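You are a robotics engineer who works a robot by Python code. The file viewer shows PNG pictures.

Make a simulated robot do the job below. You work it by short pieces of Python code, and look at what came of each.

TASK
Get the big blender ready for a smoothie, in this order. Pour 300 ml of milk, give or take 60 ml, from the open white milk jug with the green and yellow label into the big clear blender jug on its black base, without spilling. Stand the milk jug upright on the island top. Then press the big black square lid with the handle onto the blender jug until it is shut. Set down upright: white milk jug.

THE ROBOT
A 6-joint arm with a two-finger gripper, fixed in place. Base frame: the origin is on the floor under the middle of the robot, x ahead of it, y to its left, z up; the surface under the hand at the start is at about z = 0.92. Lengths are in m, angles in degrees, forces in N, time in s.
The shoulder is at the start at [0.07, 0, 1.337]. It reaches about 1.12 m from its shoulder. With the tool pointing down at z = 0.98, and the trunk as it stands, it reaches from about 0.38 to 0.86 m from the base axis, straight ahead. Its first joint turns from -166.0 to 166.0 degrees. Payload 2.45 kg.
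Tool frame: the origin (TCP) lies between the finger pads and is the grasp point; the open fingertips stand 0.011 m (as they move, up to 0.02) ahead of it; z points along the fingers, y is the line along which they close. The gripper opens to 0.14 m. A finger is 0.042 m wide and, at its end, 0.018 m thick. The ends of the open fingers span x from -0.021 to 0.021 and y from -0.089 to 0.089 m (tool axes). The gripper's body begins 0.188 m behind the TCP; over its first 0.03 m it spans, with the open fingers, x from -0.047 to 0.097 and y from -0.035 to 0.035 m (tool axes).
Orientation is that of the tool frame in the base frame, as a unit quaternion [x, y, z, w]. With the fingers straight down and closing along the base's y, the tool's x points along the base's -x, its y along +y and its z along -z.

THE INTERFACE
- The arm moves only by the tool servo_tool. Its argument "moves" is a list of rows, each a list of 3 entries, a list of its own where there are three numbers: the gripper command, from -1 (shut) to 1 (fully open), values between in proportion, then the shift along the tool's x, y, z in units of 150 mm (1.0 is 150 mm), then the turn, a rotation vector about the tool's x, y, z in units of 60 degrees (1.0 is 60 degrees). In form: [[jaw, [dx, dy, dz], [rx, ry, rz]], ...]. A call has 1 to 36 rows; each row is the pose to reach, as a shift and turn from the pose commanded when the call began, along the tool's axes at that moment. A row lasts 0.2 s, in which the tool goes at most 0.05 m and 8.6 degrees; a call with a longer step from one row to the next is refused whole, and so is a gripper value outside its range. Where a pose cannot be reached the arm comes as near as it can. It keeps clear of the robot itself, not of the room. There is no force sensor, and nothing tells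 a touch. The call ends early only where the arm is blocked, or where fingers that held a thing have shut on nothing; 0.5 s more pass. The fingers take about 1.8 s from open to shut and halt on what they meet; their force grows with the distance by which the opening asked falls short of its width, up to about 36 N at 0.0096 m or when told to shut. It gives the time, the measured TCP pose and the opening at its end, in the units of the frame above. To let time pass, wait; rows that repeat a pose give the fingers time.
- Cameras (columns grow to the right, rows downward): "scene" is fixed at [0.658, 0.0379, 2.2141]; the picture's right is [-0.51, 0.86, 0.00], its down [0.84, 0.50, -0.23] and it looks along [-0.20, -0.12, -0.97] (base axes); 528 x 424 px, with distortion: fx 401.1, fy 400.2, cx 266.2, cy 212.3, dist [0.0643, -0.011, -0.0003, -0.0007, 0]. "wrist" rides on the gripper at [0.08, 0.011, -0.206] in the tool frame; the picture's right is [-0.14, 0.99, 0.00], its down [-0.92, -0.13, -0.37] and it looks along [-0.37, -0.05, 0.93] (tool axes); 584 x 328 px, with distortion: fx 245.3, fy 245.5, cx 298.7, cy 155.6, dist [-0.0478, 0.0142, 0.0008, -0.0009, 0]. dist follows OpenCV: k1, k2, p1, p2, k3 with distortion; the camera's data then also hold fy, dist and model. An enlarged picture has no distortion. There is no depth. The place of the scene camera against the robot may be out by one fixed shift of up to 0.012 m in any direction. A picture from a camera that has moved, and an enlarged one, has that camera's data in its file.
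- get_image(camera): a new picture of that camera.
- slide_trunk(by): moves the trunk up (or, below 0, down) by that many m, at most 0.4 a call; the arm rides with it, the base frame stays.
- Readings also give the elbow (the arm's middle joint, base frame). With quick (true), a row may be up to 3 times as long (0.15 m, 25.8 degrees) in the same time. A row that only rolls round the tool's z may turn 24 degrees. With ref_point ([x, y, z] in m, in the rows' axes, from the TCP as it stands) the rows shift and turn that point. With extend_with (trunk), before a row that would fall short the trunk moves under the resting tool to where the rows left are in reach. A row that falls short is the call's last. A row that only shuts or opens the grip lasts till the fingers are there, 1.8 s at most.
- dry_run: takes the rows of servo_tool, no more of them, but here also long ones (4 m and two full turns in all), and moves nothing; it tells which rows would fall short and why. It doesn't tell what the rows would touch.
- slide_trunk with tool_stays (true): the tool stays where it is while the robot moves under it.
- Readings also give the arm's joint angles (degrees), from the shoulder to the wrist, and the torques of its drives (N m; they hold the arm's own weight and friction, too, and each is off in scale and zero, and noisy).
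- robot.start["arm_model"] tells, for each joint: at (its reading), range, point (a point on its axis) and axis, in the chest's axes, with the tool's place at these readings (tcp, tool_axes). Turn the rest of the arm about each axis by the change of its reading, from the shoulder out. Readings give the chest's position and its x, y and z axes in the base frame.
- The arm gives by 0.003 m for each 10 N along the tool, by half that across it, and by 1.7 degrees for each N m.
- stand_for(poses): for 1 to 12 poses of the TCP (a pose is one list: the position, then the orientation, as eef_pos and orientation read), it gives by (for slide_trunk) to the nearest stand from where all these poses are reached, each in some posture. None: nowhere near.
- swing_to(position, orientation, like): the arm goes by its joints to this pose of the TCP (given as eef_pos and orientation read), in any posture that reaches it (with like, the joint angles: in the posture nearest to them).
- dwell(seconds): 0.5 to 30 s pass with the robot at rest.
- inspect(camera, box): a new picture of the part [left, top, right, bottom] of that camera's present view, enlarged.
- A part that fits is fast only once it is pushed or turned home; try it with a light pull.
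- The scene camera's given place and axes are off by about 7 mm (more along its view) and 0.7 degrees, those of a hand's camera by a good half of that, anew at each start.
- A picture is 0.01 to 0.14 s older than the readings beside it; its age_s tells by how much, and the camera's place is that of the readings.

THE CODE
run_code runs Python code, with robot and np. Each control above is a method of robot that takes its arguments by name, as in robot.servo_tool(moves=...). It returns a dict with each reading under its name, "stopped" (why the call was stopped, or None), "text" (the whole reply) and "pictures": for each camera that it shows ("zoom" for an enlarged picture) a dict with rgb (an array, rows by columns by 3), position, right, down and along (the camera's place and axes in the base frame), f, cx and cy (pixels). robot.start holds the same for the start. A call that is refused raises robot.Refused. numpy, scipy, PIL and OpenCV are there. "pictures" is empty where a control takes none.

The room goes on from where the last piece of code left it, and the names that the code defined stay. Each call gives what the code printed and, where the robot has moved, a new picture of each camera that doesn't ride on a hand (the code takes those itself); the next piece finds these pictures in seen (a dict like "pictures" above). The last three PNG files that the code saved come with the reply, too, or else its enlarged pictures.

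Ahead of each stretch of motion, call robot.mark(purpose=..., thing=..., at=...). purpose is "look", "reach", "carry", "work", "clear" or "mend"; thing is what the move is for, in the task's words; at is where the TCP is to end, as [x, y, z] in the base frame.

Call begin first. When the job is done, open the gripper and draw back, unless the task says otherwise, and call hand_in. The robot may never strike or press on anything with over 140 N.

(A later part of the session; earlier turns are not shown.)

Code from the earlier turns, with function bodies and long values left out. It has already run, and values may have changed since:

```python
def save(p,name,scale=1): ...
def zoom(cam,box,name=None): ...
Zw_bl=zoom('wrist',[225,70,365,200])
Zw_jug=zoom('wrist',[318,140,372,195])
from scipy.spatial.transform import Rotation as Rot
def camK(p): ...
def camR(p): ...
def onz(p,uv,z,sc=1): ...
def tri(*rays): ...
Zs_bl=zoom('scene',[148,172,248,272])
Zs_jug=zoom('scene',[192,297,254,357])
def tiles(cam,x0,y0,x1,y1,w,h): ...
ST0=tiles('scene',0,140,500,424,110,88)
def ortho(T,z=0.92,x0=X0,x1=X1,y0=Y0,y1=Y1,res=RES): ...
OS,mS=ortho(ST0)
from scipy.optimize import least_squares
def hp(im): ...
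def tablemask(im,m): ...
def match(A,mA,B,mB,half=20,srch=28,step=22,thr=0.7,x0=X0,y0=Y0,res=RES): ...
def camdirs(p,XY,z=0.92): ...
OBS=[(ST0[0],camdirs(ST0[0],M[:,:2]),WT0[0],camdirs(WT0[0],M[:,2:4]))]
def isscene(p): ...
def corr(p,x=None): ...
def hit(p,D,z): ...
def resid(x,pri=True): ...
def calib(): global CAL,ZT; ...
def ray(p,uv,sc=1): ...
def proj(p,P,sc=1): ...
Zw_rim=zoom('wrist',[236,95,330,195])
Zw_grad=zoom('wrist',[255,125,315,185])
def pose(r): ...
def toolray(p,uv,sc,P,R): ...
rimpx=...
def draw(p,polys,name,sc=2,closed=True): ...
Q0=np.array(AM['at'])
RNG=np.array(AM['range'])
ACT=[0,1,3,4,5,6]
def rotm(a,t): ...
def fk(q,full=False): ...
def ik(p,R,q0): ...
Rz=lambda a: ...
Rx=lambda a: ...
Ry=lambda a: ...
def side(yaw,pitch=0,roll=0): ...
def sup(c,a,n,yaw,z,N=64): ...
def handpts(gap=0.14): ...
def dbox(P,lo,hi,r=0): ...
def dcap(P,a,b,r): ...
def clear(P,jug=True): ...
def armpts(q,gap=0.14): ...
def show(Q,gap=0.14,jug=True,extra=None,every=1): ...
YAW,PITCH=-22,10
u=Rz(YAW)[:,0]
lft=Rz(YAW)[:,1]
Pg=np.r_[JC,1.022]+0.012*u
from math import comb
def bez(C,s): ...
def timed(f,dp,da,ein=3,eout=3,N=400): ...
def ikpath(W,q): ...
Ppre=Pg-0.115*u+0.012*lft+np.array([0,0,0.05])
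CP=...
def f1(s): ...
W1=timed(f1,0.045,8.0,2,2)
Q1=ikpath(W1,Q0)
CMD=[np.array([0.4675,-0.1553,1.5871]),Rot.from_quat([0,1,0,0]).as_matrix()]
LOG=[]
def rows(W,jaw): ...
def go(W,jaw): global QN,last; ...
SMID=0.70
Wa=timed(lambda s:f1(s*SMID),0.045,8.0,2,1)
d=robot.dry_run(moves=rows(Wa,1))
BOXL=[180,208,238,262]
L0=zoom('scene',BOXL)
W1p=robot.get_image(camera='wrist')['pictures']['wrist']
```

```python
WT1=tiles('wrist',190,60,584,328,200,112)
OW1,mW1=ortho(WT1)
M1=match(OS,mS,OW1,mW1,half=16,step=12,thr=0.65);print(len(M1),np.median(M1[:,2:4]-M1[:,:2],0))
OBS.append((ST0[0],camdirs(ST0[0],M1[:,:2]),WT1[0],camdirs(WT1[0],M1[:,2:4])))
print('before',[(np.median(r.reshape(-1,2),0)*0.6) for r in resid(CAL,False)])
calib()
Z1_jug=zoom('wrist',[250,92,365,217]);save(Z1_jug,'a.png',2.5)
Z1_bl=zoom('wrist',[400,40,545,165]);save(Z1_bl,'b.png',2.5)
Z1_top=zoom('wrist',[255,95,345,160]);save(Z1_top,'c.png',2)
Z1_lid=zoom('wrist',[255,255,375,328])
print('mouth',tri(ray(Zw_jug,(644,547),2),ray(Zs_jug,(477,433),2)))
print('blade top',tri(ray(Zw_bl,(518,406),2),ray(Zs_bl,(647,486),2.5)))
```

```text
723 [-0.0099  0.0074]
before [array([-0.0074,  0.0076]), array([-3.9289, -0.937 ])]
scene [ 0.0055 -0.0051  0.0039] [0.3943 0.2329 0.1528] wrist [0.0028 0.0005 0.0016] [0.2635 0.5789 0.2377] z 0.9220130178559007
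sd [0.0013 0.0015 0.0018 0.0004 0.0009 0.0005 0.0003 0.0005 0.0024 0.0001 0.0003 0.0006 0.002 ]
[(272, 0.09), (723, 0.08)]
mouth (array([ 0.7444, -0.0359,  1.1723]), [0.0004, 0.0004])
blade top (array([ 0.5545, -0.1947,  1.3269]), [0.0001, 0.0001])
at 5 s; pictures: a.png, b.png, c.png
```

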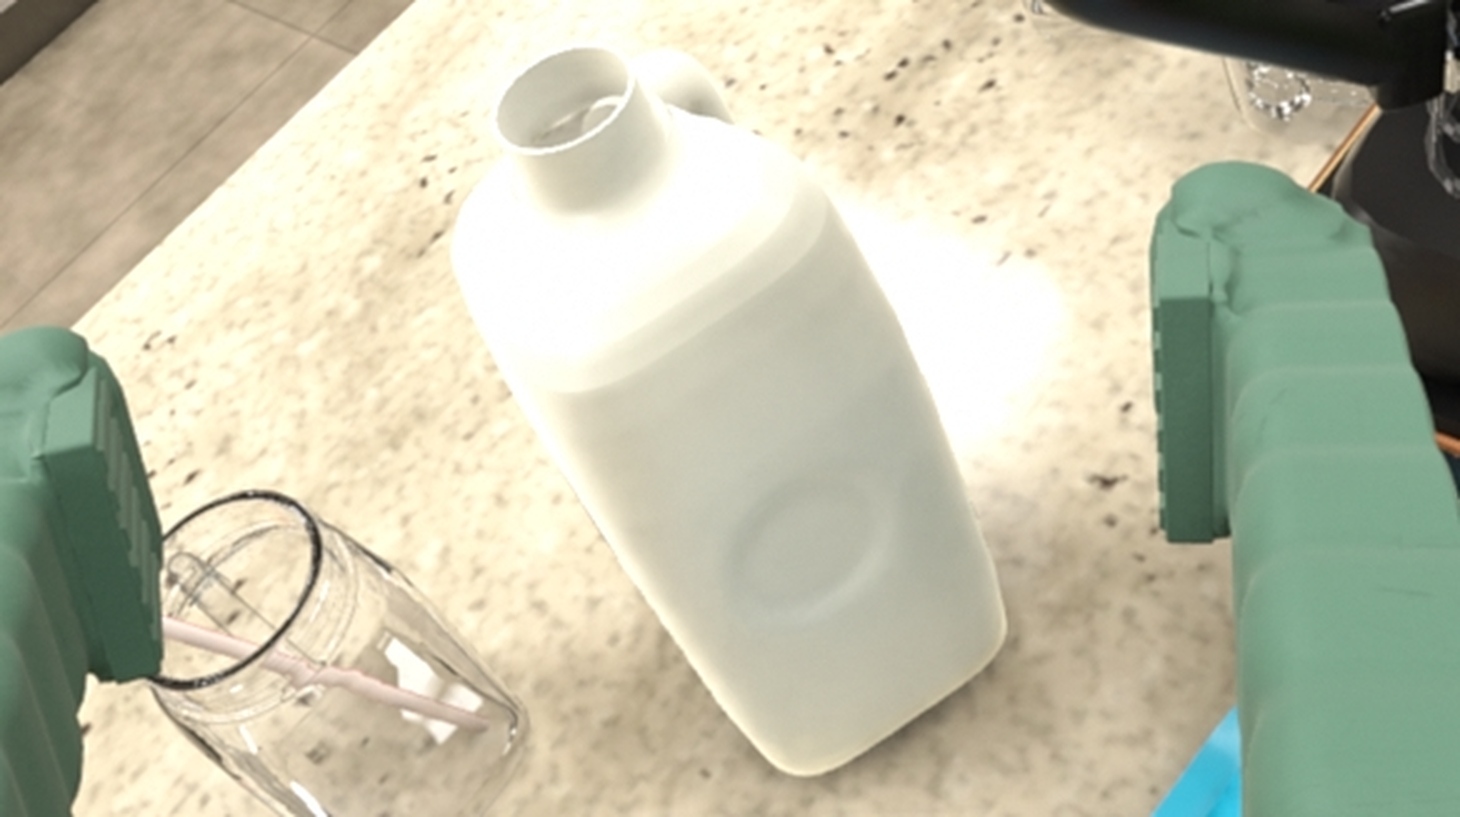

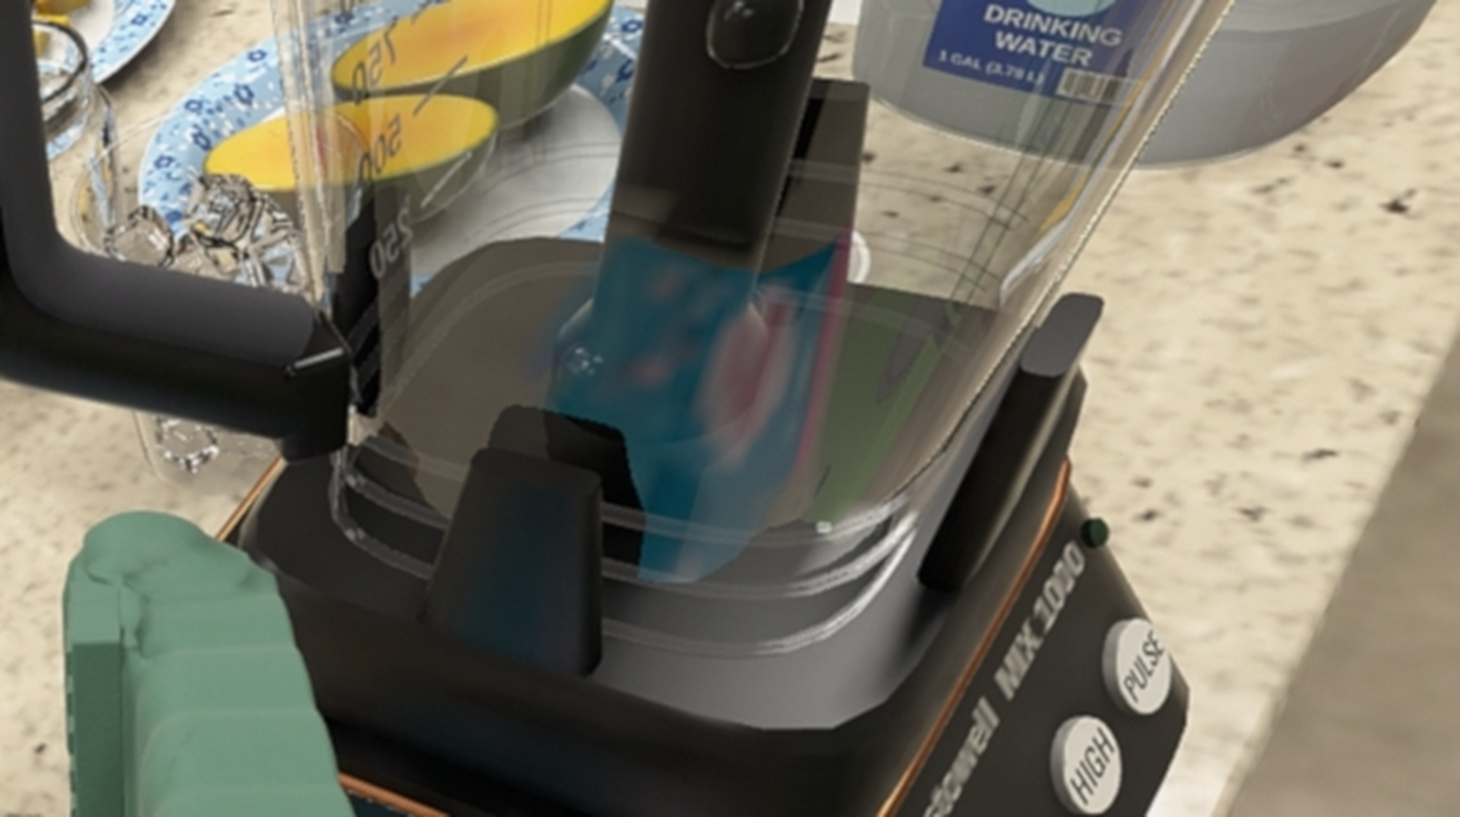

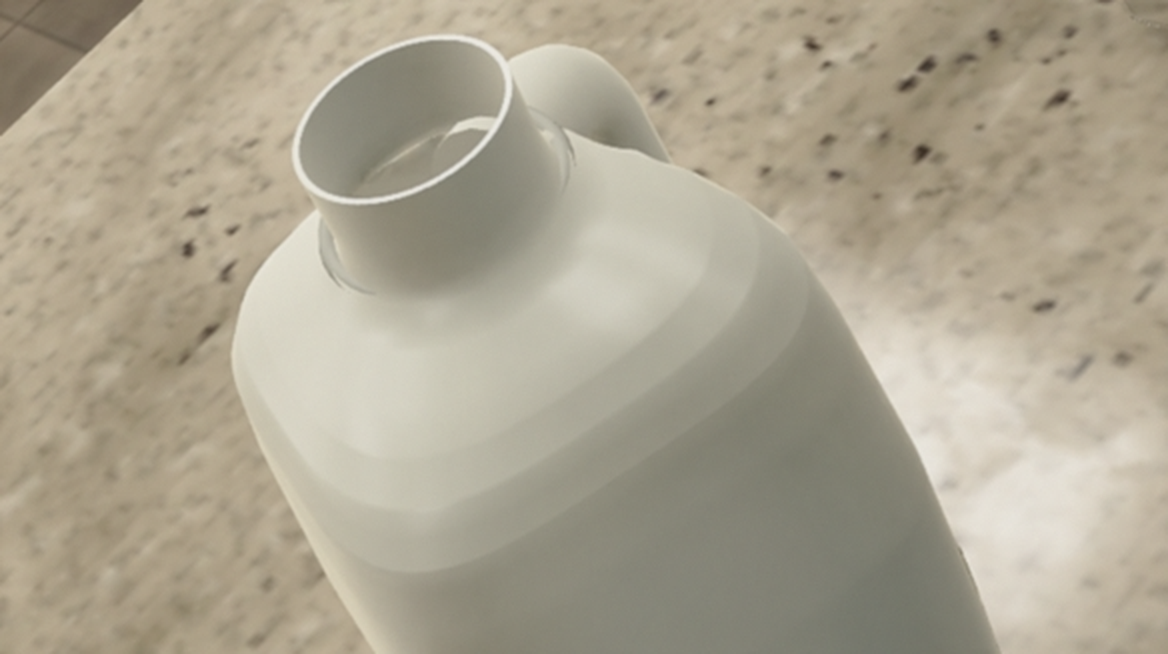

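```python
def supres(P,c,a,n,yaw):
    d=(P[:,:2]-c)@Rz(yaw)[:2,:2];return (np.abs(d[:,0])**n+np.abs(d[:,1])**n)**(1/n)-a
def pts(obs,z): return np.array([onz(p,uv,z,sc) for p,sc,L in obs for uv in L])
mo=[(Z1_top,2,[(292,155),(440,35),(513,85),(355,206),(440,183),(345,70)]),(Zs_jug,2,[(477,326),(582,430),(372,435),(475,540)]),(Zw_jug,2,[(571,552),(718,540),(650,484),(640,612)])]
s=least_squares(lambda x:supres(pts(mo,x[2]),x[:2],x[3],2,0),[.744,-.036,1.17,.018]);print('mouth',s.x,np.abs(s.fun).max());JC=s.x[:2].copy();ZM=s.x[2]
rings={1:[(Z1_top,2,[(420,573),(470,560),(560,507),(660,443),(750,383),(800,325),(360,557)]),(Zs_jug,2,[(778,430),(510,132)])],
2:[(Z1_top,2,[(420,512),(460,503),(560,444),(650,385),(720,325),(757,260),(340,495),(280,445)]),(Zs_jug,2,[(745,430),(505,168)])],
3:[(Z1_top,2,[(400,458),(470,445),(560,395),(650,335),(700,280),(712,230),(330,435)]),(Zs_jug,2,[(712,430),(495,200)])]}
for k,o in rings.items():
    s=least_squares(lambda x:supres(pts(o,x[0]),JC,x[1],x[2],x[3]),[1.12,.045,4,-22],x_scale=[.01,.01,1,5]);print(k,s.x,s.x[0]-ZT,np.abs(s.fun).max())
pl=[sup(JC,0.049,4.5,-22,ZT+.012),sup(JC,0.0495,4.5,-22,ZT+.10),sup(JC,0.0495,4.5,-22,ZT+.155),sup(JC,0.018,2,0,ZM),sup(JC,0.018,2,0,ZM-.02)]
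draw(Z1_jug,pl,'a.png',2.5)
Z1_gr=zoom('wrist',[410,0,490,110]);save(Z1_gr,'b.png',2.5)
save(L0,'c.png',2.5)
for k in range(4):
    r=robot.get_image(camera='scene');print(r.keys());break
```

```text
mouth [ 0.7442 -0.036   1.1736  0.0178] 0.0010167021010469846
1 [  1.1295   0.0421   4.4725 -19.9031] 0.2074930893197664 0.0004791469541340562
2 [  1.1387   0.0406   2.9908 -18.1697] 0.21664974638594336 0.0009473802077815743
3 [  1.1422   0.0351   2.9585 -20.5862] 0.22019409128657963 0.0003581531731828777
dict_keys(['stopped', 'text', 'taken', 'pictures'])
at 5 s; pictures: a.png, b.png, c.png
```

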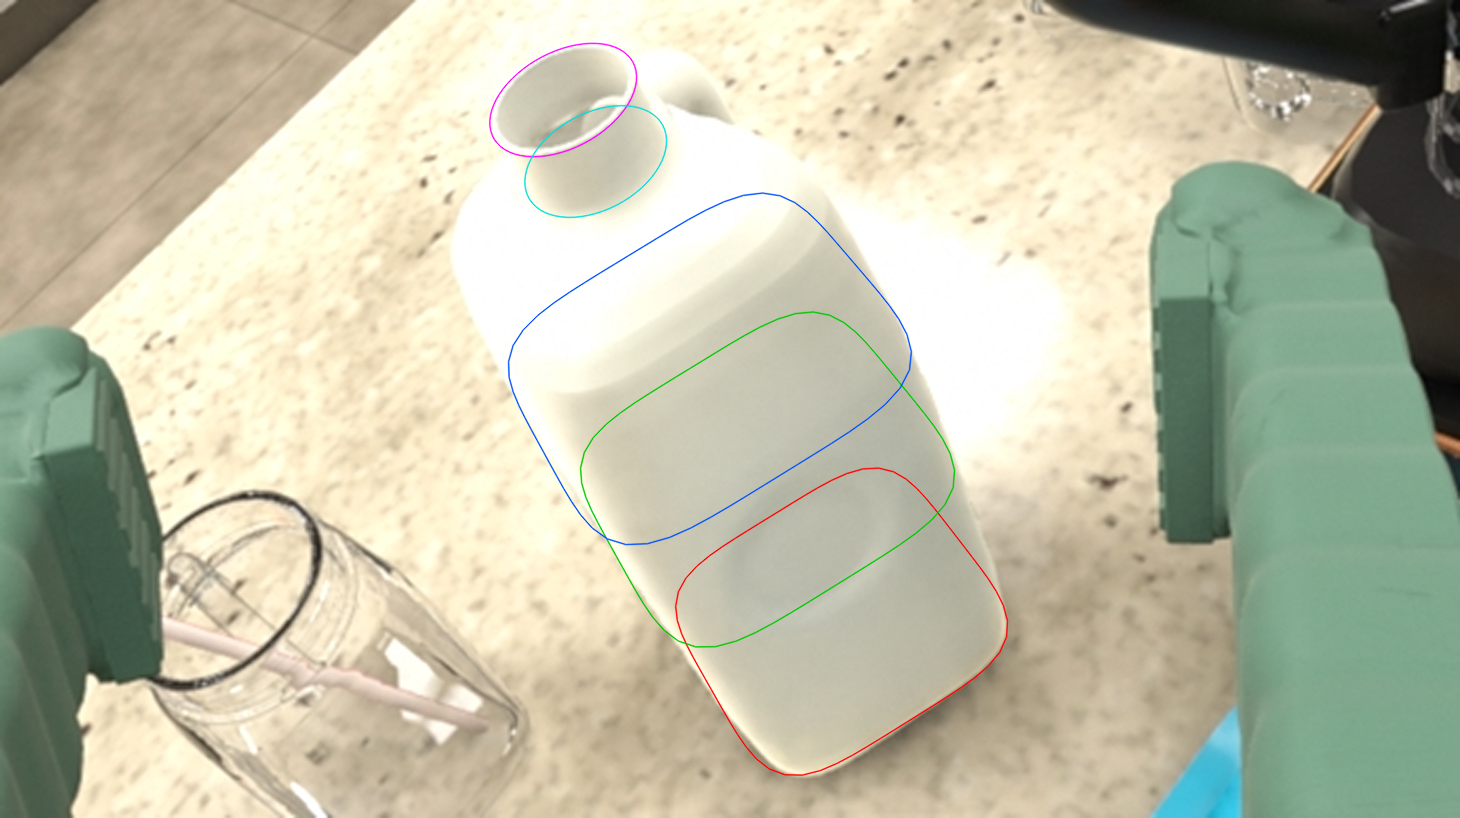

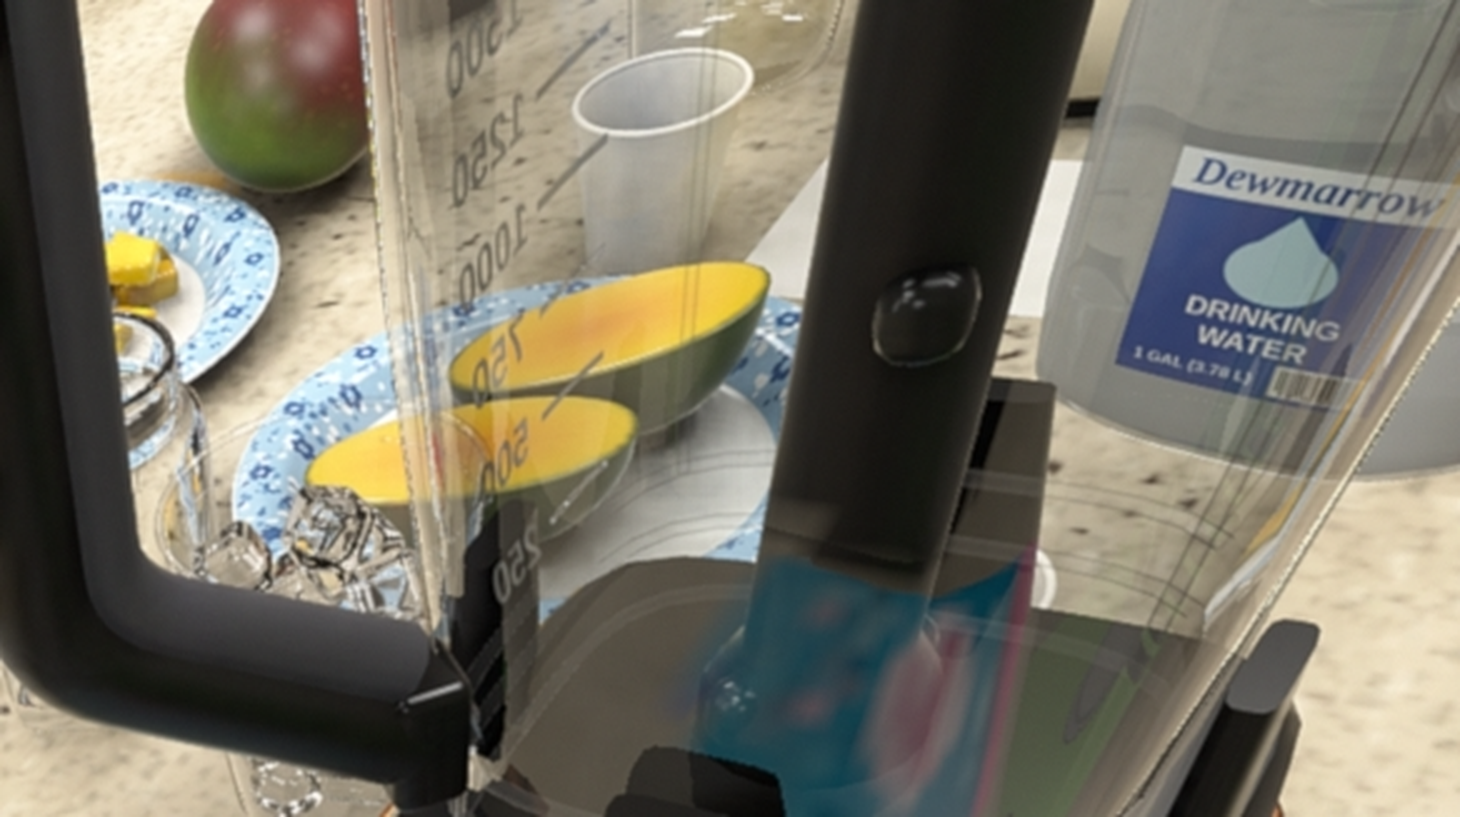

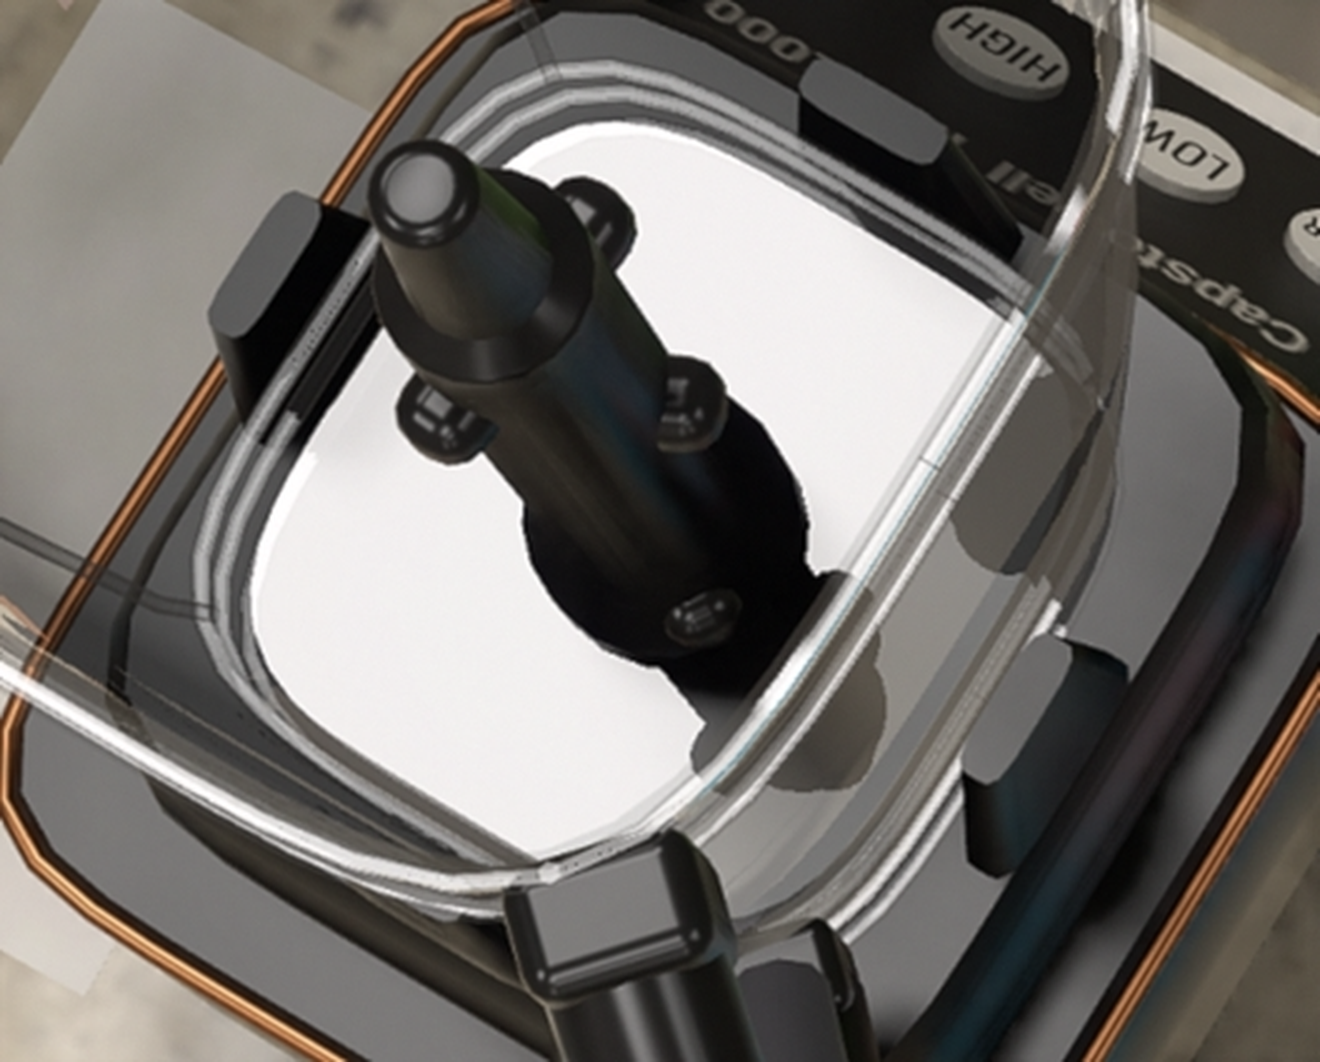

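```python
G={}
for v,a,b in [(250,(630,304),(607,461)),(500,(617,359),(603,354)),(750,(605,408),(603,243)),(1000,(594,454),(608,135)),(1250,(582,499),(610,30)),(1001,(713,446),(538,209)),(1251,(707,491),(536,100))]:
    G[v]=tri(ray(Zw_grad,a,2.5),ray(Z1_gr,b,2.5));print(v,G[v])
print('tab -x top',tri(ray(L0,(875,110),2.5),ray(Z1_gr,(1274,665),2.5)))
print('tab +y top',tri(ray(L0,(1018,708),2.5),ray(Z1_bl,(538,470),2.5)))
print('knob',tri(ray(L0,(690,405),2.5),ray(Z1_gr,(927,313),2.5)))
fl=[(L0,2.5,[(620,120),(560,130),(700,145),(850,222),(970,295),(345,380),(285,478),(252,560),(255,635),(290,700),(350,752),(500,845)]),(Zw_grad,2.5,[(520,110),(550,175),(600,215),(850,195),(940,172),(990,125),(997,50)])]
s=least_squares(lambda x:supres(pts(fl,x[0]),x[4:6],x[1],x[2],x[3]),[1.09,.05,4,0,.554,-.195],x_scale=[.01,.01,1,5,.01,.01]);print('floor',s.x,np.abs(s.fun).max())
YAW=-21.5;u=Rz(YAW)[:,0];lft=Rz(YAW)[:,1]
Rg=side(YAW,PITCH);Pg=np.r_[JC,ZT+0.098]+0.010*u
c0=bez(CP,SMID);print(c0)
CP2=[c0,[.62,.05,1.12,-31,20,2],[*(Pg-0.14*u+0.012*lft+[0,0,.03]),-23,13,0],[*(Pg-0.09*u+[0,0,.008]),YAW,PITCH,0],[*Pg,YAW,PITCH,0]]
def f2(s):
    c=bez(CP2,s);return c[:3],side(*c[3:])
Wb=timed(f2,0.035,7.0,1,4);Qb=ikpath(Wb,QN);show(Qb,jug=False)
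for w in Wb: print(np.round(Rz(YAW).T@(w[0]-np.r_[JC,ZT]),4))
```

```text
250 (array([ 0.6088, -0.2256,  1.1438]), [0.0, 0.0])
500 (array([ 0.6123, -0.2273,  1.1661]), [0.0001, 0.0001])
750 (array([ 0.6144, -0.2283,  1.1878]), [0.0001, 0.0001])
1000 (array([ 0.6157, -0.2292,  1.2073]), [0.0001, 0.0001])
1250 (array([ 0.6175, -0.2304,  1.2246]), [0.0002, 0.0002])
1001 (array([ 0.6174, -0.2069,  1.2067]), [0.0003, 0.0003])
1251 (array([ 0.6189, -0.2073,  1.2252]), [0.0002, 0.0002])
tab -x top (array([ 0.4937, -0.1942,  1.1481]), [0.0, 0.0])
tab +y top (array([ 0.5543, -0.1333,  1.1481]), [0.0004, 0.0004])
knob (array([ 0.5481, -0.1804,  1.2104]), [0.0001, 0.0001])
floor [ 1.1067  0.0508  4.1775  0.579   0.5539 -0.1957] 0.0010341442213244387
[  0.6143   0.0427   1.2315 -35.8194  28.6569  14.472 ]
0 [-33.  23. 136. -99.  57. -11.] [0.615 0.044 1.216] [ 0.73 -0.51 -0.46] hd 0.074 fa 0.175 step 0 0
1 [ -34.   29.  137. -106.   60.   -5.] [0.617 0.044 1.185] [ 0.76 -0.5  -0.42] hd 0.067 fa 0.138 step 0.031 4.8
2 [ -33.   35.  138. -112.   65.    0.] [0.62  0.041 1.154] [ 0.79 -0.48 -0.38] hd 0.058 fa 0.107 step 0.031 4.7
3 [ -32.   43.  138. -119.   71.    5.] [0.625 0.037 1.123] [ 0.82 -0.46 -0.34] hd 0.05 fa 0.085 step 0.031 4.6
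4 [ -30.   50.  137. -124.   77.    9.] [0.633 0.029 1.094] [ 0.85 -0.44 -0.29] base 0.04 fa 0.079 step 0.032 4.4
5 [ -26.   57.  135. -130.   83.   11.] [0.646 0.017 1.067] [ 0.88 -0.41 -0.25] base 0.027 fa 0.087 step 0.032 3.9
6 [ -22.   62.  132. -136.   88.   10.] [0.667 0.002 1.045] [ 0.9  -0.38 -0.21] base 0.018 fa 0.096 step 0.033 3.0
7 [ -18.   65.  128. -141.   89.    8.] [ 0.693 -0.013  1.032] [ 0.91 -0.37 -0.19] lid 0.008 fa 0.074 step 0.033 1.8
8 [ -14.   66.  124. -145.   88.    6.] [ 0.717 -0.024  1.025] [ 0.91 -0.36 -0.18] lid 0.005 fa 0.058 step 0.027 0.7
9 [ -13.   67.  122. -146.   87.    5.] [ 0.735 -0.032  1.022] [ 0.92 -0.36 -0.17] lid 0.005 fa 0.053 step 0.02 0.2
10 [ -11.   67.  120. -148.   86.    4.] [ 0.747 -0.037  1.021] [ 0.92 -0.36 -0.17] lid 0.005 fa 0.045 step 0.013 0.1
11 [ -11.   67.  119. -148.   85.    3.] [ 0.753 -0.04   1.02 ] [ 0.92 -0.36 -0.17] lid 0.006 fa 0.041 step 0.007 0.0
[-0.1493  0.0267  0.2941]
[-0.1474  0.0275  0.2631]
[-0.1438  0.0266  0.2321]
[-0.1376  0.0239  0.2014]
[-0.1272  0.0194  0.1717]
[-0.1104  0.0135  0.1446]
[-0.0859  0.0075  0.1234]
[-0.0558  0.0031  0.1098]
[-0.0298  0.001   0.1033]
[-0.01    0.0002  0.1002]
[0.0033 0.     0.0986]
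[ 0.01  -0.     0.098]
at 5 s; pictures: none, as the robot has not moved
```

```python
robot.mark(purpose='reach',thing='white milk jug',at=Pg.tolist())
r=go(Wb,1); r_open=r
W2p=robot.get_image(camera='wrist')['pictures']['wrist']
if r['stopped'] is None and np.linalg.norm(pose(r)[0]-Pg)<0.004:
    r=go([(Pg,Rg)],-1); r_closed=r
W3p=robot.get_image(camera='wrist')['pictures']['wrist']
draw(W2p,pl,'a.png',2);draw(W3p,pl,'b.png',2)
Zs_g=zoom('scene',[185,275,285,365]);draw(Zs_g,pl,'c.png',2)
```

```text
time: 7.5 | eef_pos: [0.7538, -0.0408, 1.0204] | orientation: [0.753, -0.143, 0.631, 0.119] | finger_gap: 0.1398 | joint angles: [-10.9, 67.1, 0.0, 118.9, -148.0, 85.1, 3.4] | joint torques: [0.56, -28.67, 1.81, -0.53, 0.25, 1.42, 0.1] |  stopped: None chest [0.0405, 0.001, 1.3376] []
  err mm [ 0.3176 -1.1027  0.387 ] deg [0.0993 0.0564 0.0545]
time: 9.5 | eef_pos: [0.7535, -0.0411, 1.0208] | orientation: [0.752, -0.143, 0.632, 0.12] | finger_gap: 0.1045 | joint angles: [-10.9, 67.2, 0.0, 118.9, -148.0, 85.3, 3.3] | joint torques: [0.62, -29.23, 1.82, -1.47, 0.62, 1.24, 0.05] |  stopped: None chest [0.0404, 0.0011, 1.3376] []
  err mm [ 0.0176 -1.4027  0.787 ] deg [-0.0171 -0.0859 -0.0205]
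at 10 s; pictures: scene, a.png, b.png, c.png
```

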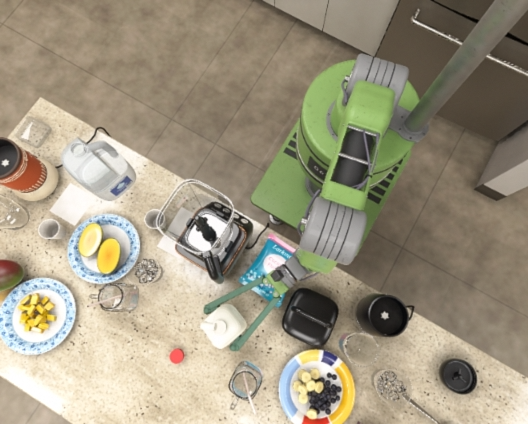

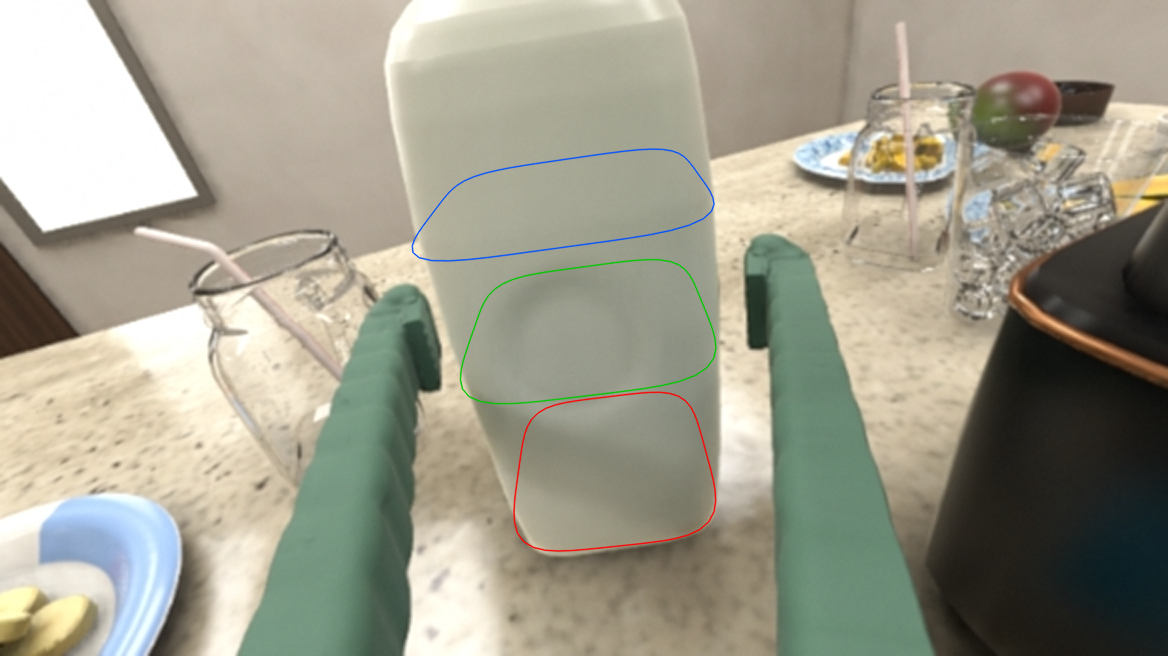

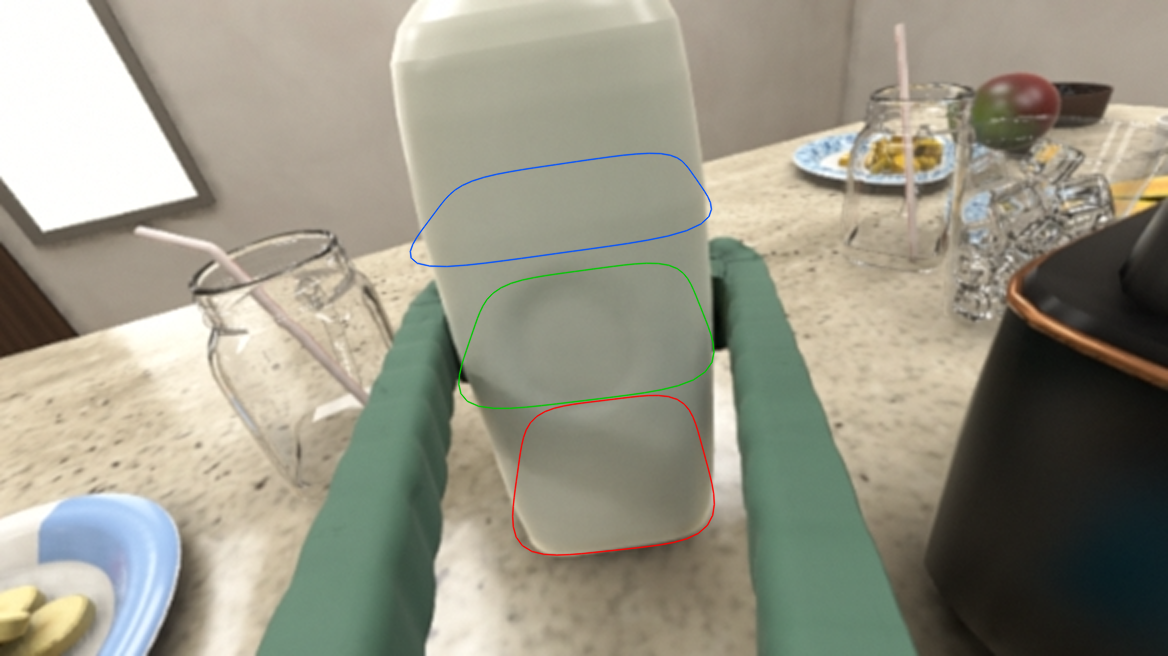

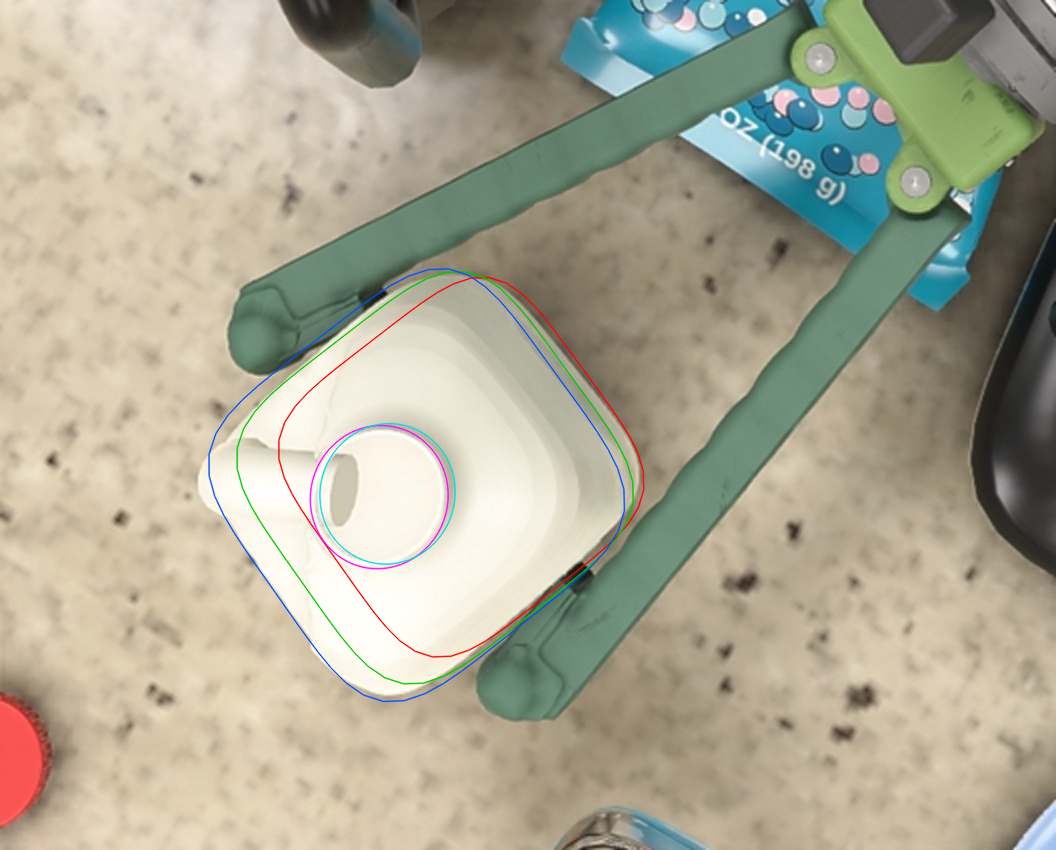

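```python
R_tj=Rg.T@Rz(YAW);p_tj=Rg.T@(np.r_[JC,ZT]-Pg)
robot.mark(purpose='carry',thing='white milk jug',at=[0.735,-0.238,1.35])
r=go([(Pg+np.array([0,0,h]),Rg) for h in (0.005,0.016,0.032,0.048,0.06)],-1); r_lift=r
W4p=robot.get_image(camera='wrist')['pictures']['wrist']
JR=[sup((0,0),0.049,4.5,0,.012),sup((0,0),0.0495,4.5,0,.10),sup((0,0),0.0421,4.5,0,.2075),sup((0,0),0.0175,2,0,.2516)]
def jugpose(P,R): return P+R@p_tj,R@R_tj
def jugrings(r):
    p,R=jugpose(*pose(r));return [a@R.T+p for a in JR]
draw(W4p,jugrings(r),'a.png',2)
Zs_g=zoom('scene',[185,275,285,365]);draw(Zs_g,jugrings(r),'c.png',2)
def gravJ(q,c):
    p,R,J=fk(q,True);out=np.zeros(7)
    for i in ACT:
        q2=q.copy();q2[i]+=0.01;p2,R2=fk(q2)
        out[i]=9.81*((p2+R2@c)[2]-(p+R@c)[2])/np.radians(0.01)
    return out
g=gravJ(QN,p_tj+R_tj@[0,0,.06]);dt=np.array(r_lift['joint torques'])-np.array(r_open['joint torques']);print(g,dt,dt/np.where(abs(g)>.1,g,np.nan))
```

```text
time: 11.0 | eef_pos: [0.7538, -0.04, 1.0807] | orientation: [0.753, -0.143, 0.631, 0.12] | finger_gap: 0.1045 | joint angles: [-11.0, 58.3, 0.0, 124.4, -147.8, 82.3, 1.5] | joint torques: [0.34, -34.2, 1.89, -4.97, 0.48, 4.91, 0.09] |  stopped: None chest [0.0403, -0.0003, 1.3364] []
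  err mm [ 0.3176 -0.3027  0.687 ] deg [ 0.013   0.0728 -0.0179]
[ 0.     -6.4199  0.     -2.7408  0.0758  2.9927  0.0002] [-0.22 -5.53  0.08 -4.44  0.23  3.49 -0.01] [   nan 0.8614    nan 1.62      nan 1.1662    nan]
at 11 s; pictures: scene, a.png, c.png
```

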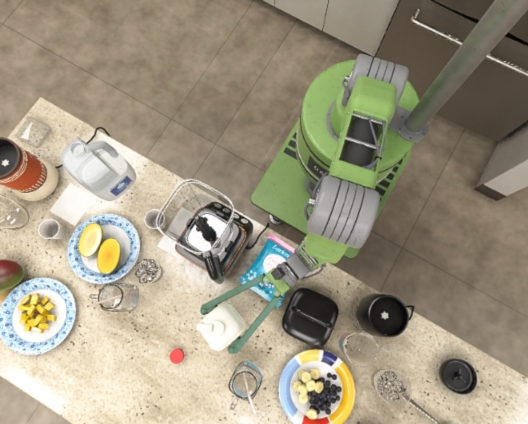

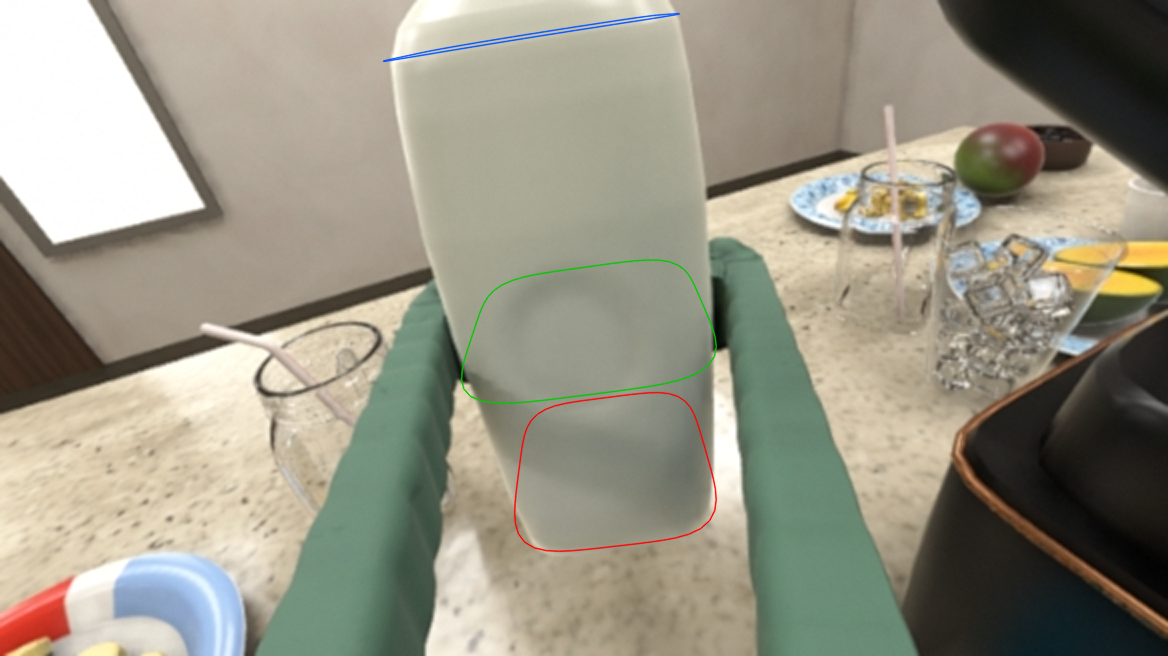

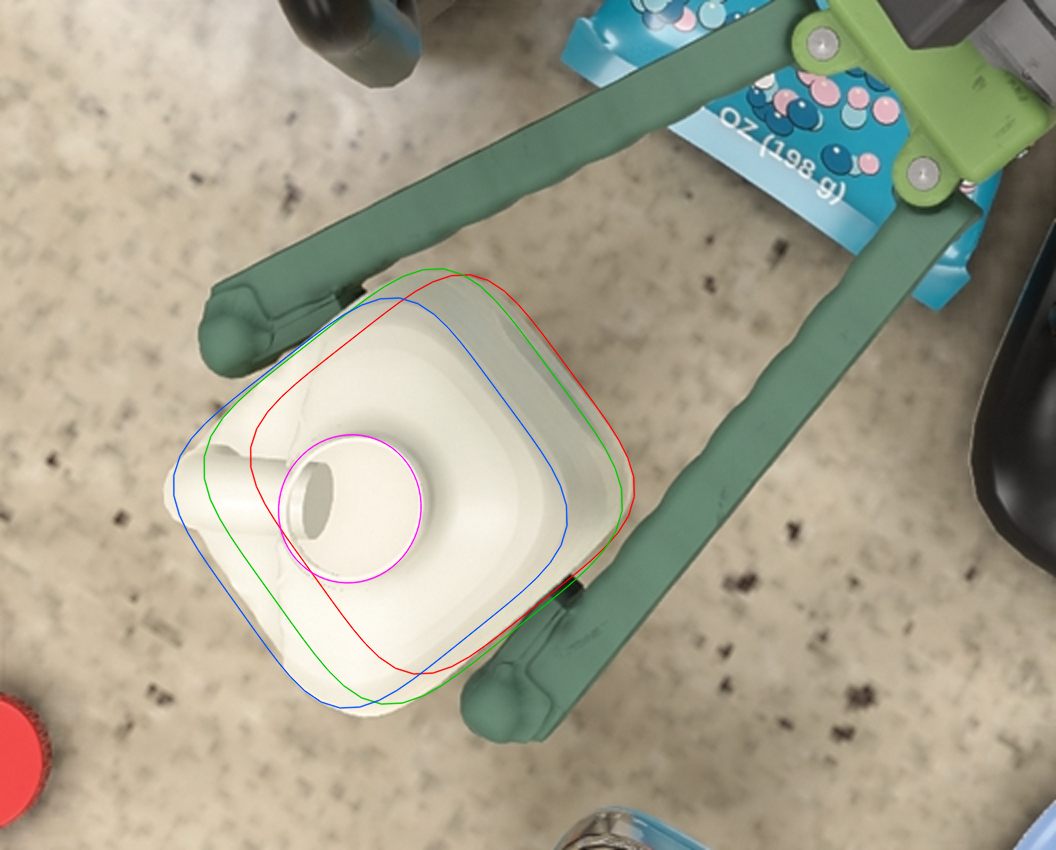

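```python
rimW=[(392,345),(410,280),(465,228),(520,206),(700,180),(840,170),(930,192),(975,235),(1035,560),(620,770),(760,756),(900,737),(965,718)]
s=least_squares(lambda x:supres(pts([(Zs_bl,2.5,rimpx),(Zw_rim,2.5,rimW)],x[0]),x[4:6],x[1],x[2],x[3]),[1.35,.07,4,0,.554,-.195],x_scale=[.01,.01,1,5,.01,.01]);print('rim',s.x,np.abs(s.fun).max());RIM=s.x
PH=[0,.012,.10,.13,.155,.18,.2075,.2155,.2205,.2315,.2516];PA=[.044,.049,.0498,.0498,.049,.0465,.0421,.039,.035,.0178,.0178];PN=[4.5,4.5,4.5,4.5,4.5,4.5,4.4,3.5,3,2,2]
gx=np.arange(-.05,.05,.0015)+.0005;gz=np.arange(.002,.2516,.0015)
X,Y,Z=np.meshgrid(gx,gx,gz,indexing='ij');a=np.interp(Z,PH,PA)-.0012;n=np.interp(Z,PH,PN)
ins=(np.abs(X)**n+np.abs(Y)**n)**(1/n)<a
cut=((X-Y)/2**.5>0.02)&(Z>0.135)
VOX=[np.c_[X[k],Y[k],Z[k]] for k in (ins,ins&~cut)];dv=.0015**3*1e6
LIP=np.array([0,-0.0165,0.2516])
def cap(th,k=0,head=0): up=Rx(th)[2];return ((VOX[k]-LIP)@up<head).sum()*dv
for th in [0,40,50,55,60,63,66,68,70,72,74,76,78,80,82,84,86,88,90]: print(th,round(cap(th)),round(cap(th,1)),round(cap(th,0,.003)))
JS=np.concatenate([sup((0,0),np.interp(h,PH,PA),np.interp(h,PH,PN),0,h,40) for h in np.linspace(0,.2516,40)]+[sup((.031,-.031),.011,2,0,h,8) for h in np.linspace(.13,.225,10)])
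def lippose(L,psi,th):
    Rj=Rz(psi)@Rx(th);pj=np.array(L)-Rj@LIP;R=Rj@R_tj.T;return pj-R@p_tj,R
rimline=sup(RIM[4:6],RIM[1],RIM[2],RIM[3],RIM[0],200)
from scipy.spatial import cKDTree
obst=cKDTree(np.concatenate([rimline-[0,0,d] for d in np.arange(0,.2,.005)]))
def jugclear(w):
    p,R=jugpose(*w);P=JS@R.T+p;return obst.query(P)[0].min(),clear(P,False)['hd'],min(clear(handpts(.105)@w[1].T+w[0],False).values())
for th in (30,40,50,60,65,70,75,80,85,90):
    print(th,[ (z,round(jugclear(lippose((.592,-.228,z),-90,th))[0],3)) for z in (1.40,1.41,1.42,1.43,1.44,1.46,1.5)],jugclear(lippose((.592,-.228,1.41),-90,th))[1:])
```

```text
rim [ 1.3518  0.0725  3.9783 -0.7446  0.554  -0.1943] 0.000978520186698098
0 1848 1693 1848
40 1825 1670 1834
50 1784 1629 1800
55 1750 1596 1771
60 1702 1548 1728
63 1663 1509 1694
66 1614 1460 1648
68 1573 1420 1612
70 1523 1372 1567
72 1464 1314 1513
74 1391 1243 1445
76 1300 1156 1361
78 1194 1053 1259
80 1088 951 1153
82 983 851 1048
84 878 752 942
86 774 654 839
88 671 558 735
90 552 449 616
30 [(1.4, np.float64(0.001)), (1.41, np.float64(0.001)), (1.42, np.float64(0.001)), (1.43, np.float64(0.001)), (1.44, np.float64(0.001)), (1.46, np.float64(0.001)), (1.5, np.float64(0.012))] (np.float64(0.036276217885979775), np.float64(-0.018664402644381045))
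40 [(1.4, np.float64(0.001)), (1.41, np.float64(0.001)), (1.42, np.float64(0.001)), (1.43, np.float64(0.001)), (1.44, np.float64(0.001)), (1.46, np.float64(0.011)), (1.5, np.float64(0.036))] (np.float64(0.039274311915489364), np.float64(-0.008600219581049758))
50 [(1.4, np.float64(0.001)), (1.41, np.float64(0.001)), (1.42, np.float64(0.001)), (1.43, np.float64(0.008)), (1.44, np.float64(0.015)), (1.46, np.float64(0.029)), (1.5, np.float64(0.058))] (np.float64(0.04437826707993723), np.float64(-0.002530135340179941))
60 [(1.4, np.float64(0.001)), (1.41, np.float64(0.006)), (1.42, np.float64(0.013)), (1.43, np.float64(0.021)), (1.44, np.float64(0.029)), (1.46, np.float64(0.045)), (1.5, np.float64(0.079))] (np.float64(0.05096939828588476), np.float64(0.013727804501536219))
65 [(1.4, np.float64(0.003)), (1.41, np.float64(0.011)), (1.42, np.float64(0.019)), (1.43, np.float64(0.028)), (1.44, np.float64(0.036)), (1.46, np.float64(0.053)), (1.5, np.float64(0.088))] (np.float64(0.0542142941723973), np.float64(0.022553721304202405))
70 [(1.4, np.float64(0.008)), (1.41, np.float64(0.016)), (1.42, np.float64(0.025)), (1.43, np.float64(0.034)), (1.44, np.float64(0.042)), (1.46, np.float64(0.06)), (1.5, np.float64(0.096))] (np.float64(0.057594053845359636), np.float64(0.031451953902838704))
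75 [(1.4, np.float64(0.012)), (1.41, np.float64(0.021)), (1.42, np.float64(0.03)), (1.43, np.float64(0.039)), (1.44, np.float64(0.048)), (1.46, np.float64(0.067)), (1.5, np.float64(0.104))] (np.float64(0.060856183921457765), np.float64(0.040336608747425194))
80 [(1.4, np.float64(0.016)), (1.41, np.float64(0.026)), (1.42, np.float64(0.035)), (1.43, np.float64(0.045)), (1.44, np.float64(0.054)), (1.46, np.float64(0.073)), (1.5, np.float64(0.111))] (np.float64(0.06403886388875175), np.float64(0.04915940578317607))
85 [(1.4, np.float64(0.021)), (1.41, np.float64(0.03)), (1.42, np.float64(0.04)), (1.43, np.float64(0.049)), (1.44, np.float64(0.059)), (1.46, np.float64(0.078)), (1.5, np.float64(0.117))] (np.float64(0.06704193276597471), np.float64(0.05741146082588054))
90 [(1.4, np.float64(0.023)), (1.41, np.float64(0.033)), (1.42, np.float64(0.043)), (1.43, np.float64(0.053)), (1.44, np.float64(0.063)), (1.46, np.float64(0.083)), (1.5, np.float64(0.123))] (np.float64(0.06995701282204274), np.float64(0.058414905060920536))
at 11 s; pictures: none, as the robot has not moved
```

```python
HC=np.array([0,0,0.098])
def cpose(c):
    Rj=Rz(c[3])@Rx(c[4]);pj=np.array(c[:3])-Rj@HC;R=Rj@R_tj.T;return pj-R@p_tj,R
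def lipL(th): return np.array([.592,-.227,np.interp(th,[50,60,65,70,75,80,90],[1.447,1.426,1.418,1.411,1.406,1.402,1.397])])
def cen(th,psi=-90): return lipL(th)+Rz(psi)@Rx(th)@(HC-LIP)
C3=[[*JC,ZT+.158,YAW,0],[.75,-.036,1.22,-25,0],[.775,-.08,1.35,-75,0],[.765,-.227,1.365,-90,10],[*cen(65),-90,65]]
Wc=timed(lambda s:cpose(bez(C3,s)),0.03,6.0,3,3);Qc=ikpath(Wc,QN)
for w,q in zip(Wc,Qc): print(np.round(q[ACT]),w[0],np.round(jugclear(w),3),round(np.degrees(np.arccos(jugpose(*w)[1][2,2]))))
print(len(Wc),robot.dry_run(moves=rows(Wc,-1))['text'])
```

```text
[ -11.   57.  125. -147.   82.    1.] [ 0.7538 -0.0398  1.0873] [0.105 0.045 0.029] 0
[ -11.   55.  125. -146.   80.    0.] [ 0.7545 -0.0403  1.1018] [0.105 0.045 0.023] 0
[ -12.   52.  126. -143.   78.   -1.] [ 0.7557 -0.0418  1.1233] [0.104 0.045 0.022] 0
[ -14.   48.  125. -138.   75.   -4.] [ 0.7576 -0.0456  1.1513] [0.105 0.046 0.023] 0
[ -15.   45.  124. -132.   73.   -8.] [ 0.7595 -0.0511  1.1778] [0.104 0.046 0.024] 0
[ -16.   43.  122. -125.   71.  -13.] [ 0.7614 -0.0583  1.2024] [0.103 0.045 0.024] 1
[ -17.   41.  119. -117.   70.  -17.] [ 0.763  -0.0669  1.225 ] [0.102 0.044 0.024] 1
[ -17.   40.  115. -111.   70.  -22.] [ 0.7644 -0.0768  1.2458] [0.099 0.044 0.024] 2
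[ -17.   39.  111. -104.   71.  -27.] [ 0.7655 -0.0881  1.2649] [0.096 0.043 0.024] 3
[-17.  39. 107. -99.  72. -30.] [ 0.7662 -0.1006  1.2824] [0.092 0.042 0.023] 4
[-16.  40. 102. -94.  74. -33.] [ 0.7665 -0.1143  1.2984] [0.088 0.043 0.023] 6
[-16.  40.  98. -90.  76. -35.] [ 0.7663 -0.129   1.3128] [0.084 0.046 0.026] 8
[-14.  41.  94. -87.  79. -35.] [ 0.7655 -0.1446  1.3256] [0.08  0.051 0.028] 10
[-13.  42.  90. -85.  81. -34.] [ 0.7643 -0.1605  1.3365] [0.077 0.056 0.032] 14
[-12.  43.  88. -84.  82. -32.] [ 0.7624 -0.1761  1.3455] [0.074 0.063 0.035] 18
[-11.  43.  86. -83.  84. -29.] [ 0.7601 -0.1906  1.3525] [0.071 0.071 0.039] 23
[-10.  43.  85. -83.  84. -24.] [ 0.7574 -0.2033  1.3577] [0.067 0.076 0.044] 28
[ -9.  43.  84. -83.  85. -19.] [ 0.7545 -0.2138  1.3613] [0.062 0.077 0.046] 33
[ -8.  43.  85. -84.  85. -13.] [ 0.7515 -0.2221  1.3638] [0.056 0.076 0.044] 39
[ -8.  43.  85. -85.  85.  -7.] [ 0.7485 -0.2284  1.3655] [0.049 0.073 0.04 ] 45
[ -7.  43.  86. -86.  85.   0.] [ 0.7455 -0.2328  1.3666] [0.041 0.069 0.036] 50
[ -7.  43.  88. -87.  85.   7.] [ 0.7425 -0.2355  1.3674] [0.032 0.065 0.032] 56
[ -7.  42.  89. -87.  86.  12.] [ 0.7403 -0.2366  1.3678] [0.025 0.061 0.029] 61
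[ -7.  42.  89. -88.  86.  15.] [ 0.7389 -0.237   1.368 ] [0.02  0.058 0.028] 64
[ -7.  42.  89. -88.  86.  17.] [ 0.7382 -0.237   1.368 ] [0.018 0.057 0.027] 65
25 every row is in reach
at 11 s; pictures: scene
```

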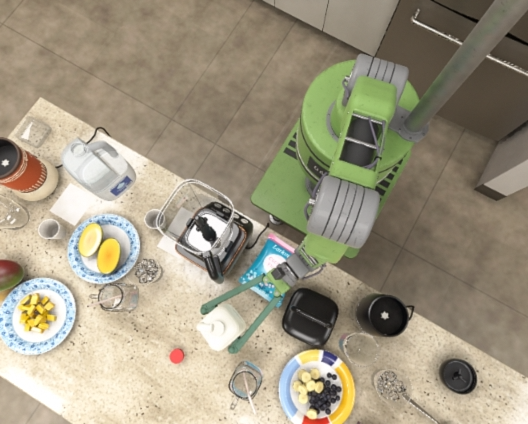

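```python
TH=62
C3[-1]=[*cen(TH),-90,TH]
Wc=timed(lambda s:cpose(bez(C3,s)),0.03,5.5,3,7);print(len(Wc),np.min([jugclear(w) for w in Wc],0))
robot.mark(purpose='carry',thing='white milk jug',at=Wc[-1][0].tolist())
r=go(Wc,-1)
W5p=robot.get_image(camera='wrist')['pictures']['wrist']
draw(W5p,jugrings(r),'a.png',2)
Zs_p=zoom('scene',[110,175,240,320]);draw(Zs_p,jugrings(r)+[rimline],'b.png',2.5)
L1=zoom('scene',BOXL);save(L1,'c.png',2)
```

```text
28 [0.0179 0.0424 0.022 ]
time: 17.4 | eef_pos: [0.7351, -0.2382, 1.3662] | orientation: [-0.229, 0.699, -0.669, -0.112] | finger_gap: 0.1045 | joint angles: [-7.2, 42.3, 0.0, 89.6, -87.6, 85.9, 14.0] | joint torques: [-0.3, -36.92, 1.97, -11.66, -3.16, 3.19, 0.17] |  stopped: None chest [0.0402, -0.0005, 1.3365] []
  err mm [-0.267  -1.2     0.9422] deg [-0.0394 -0.0006 -0.2134]
at 17 s; pictures: scene, a.png, b.png, c.png
```

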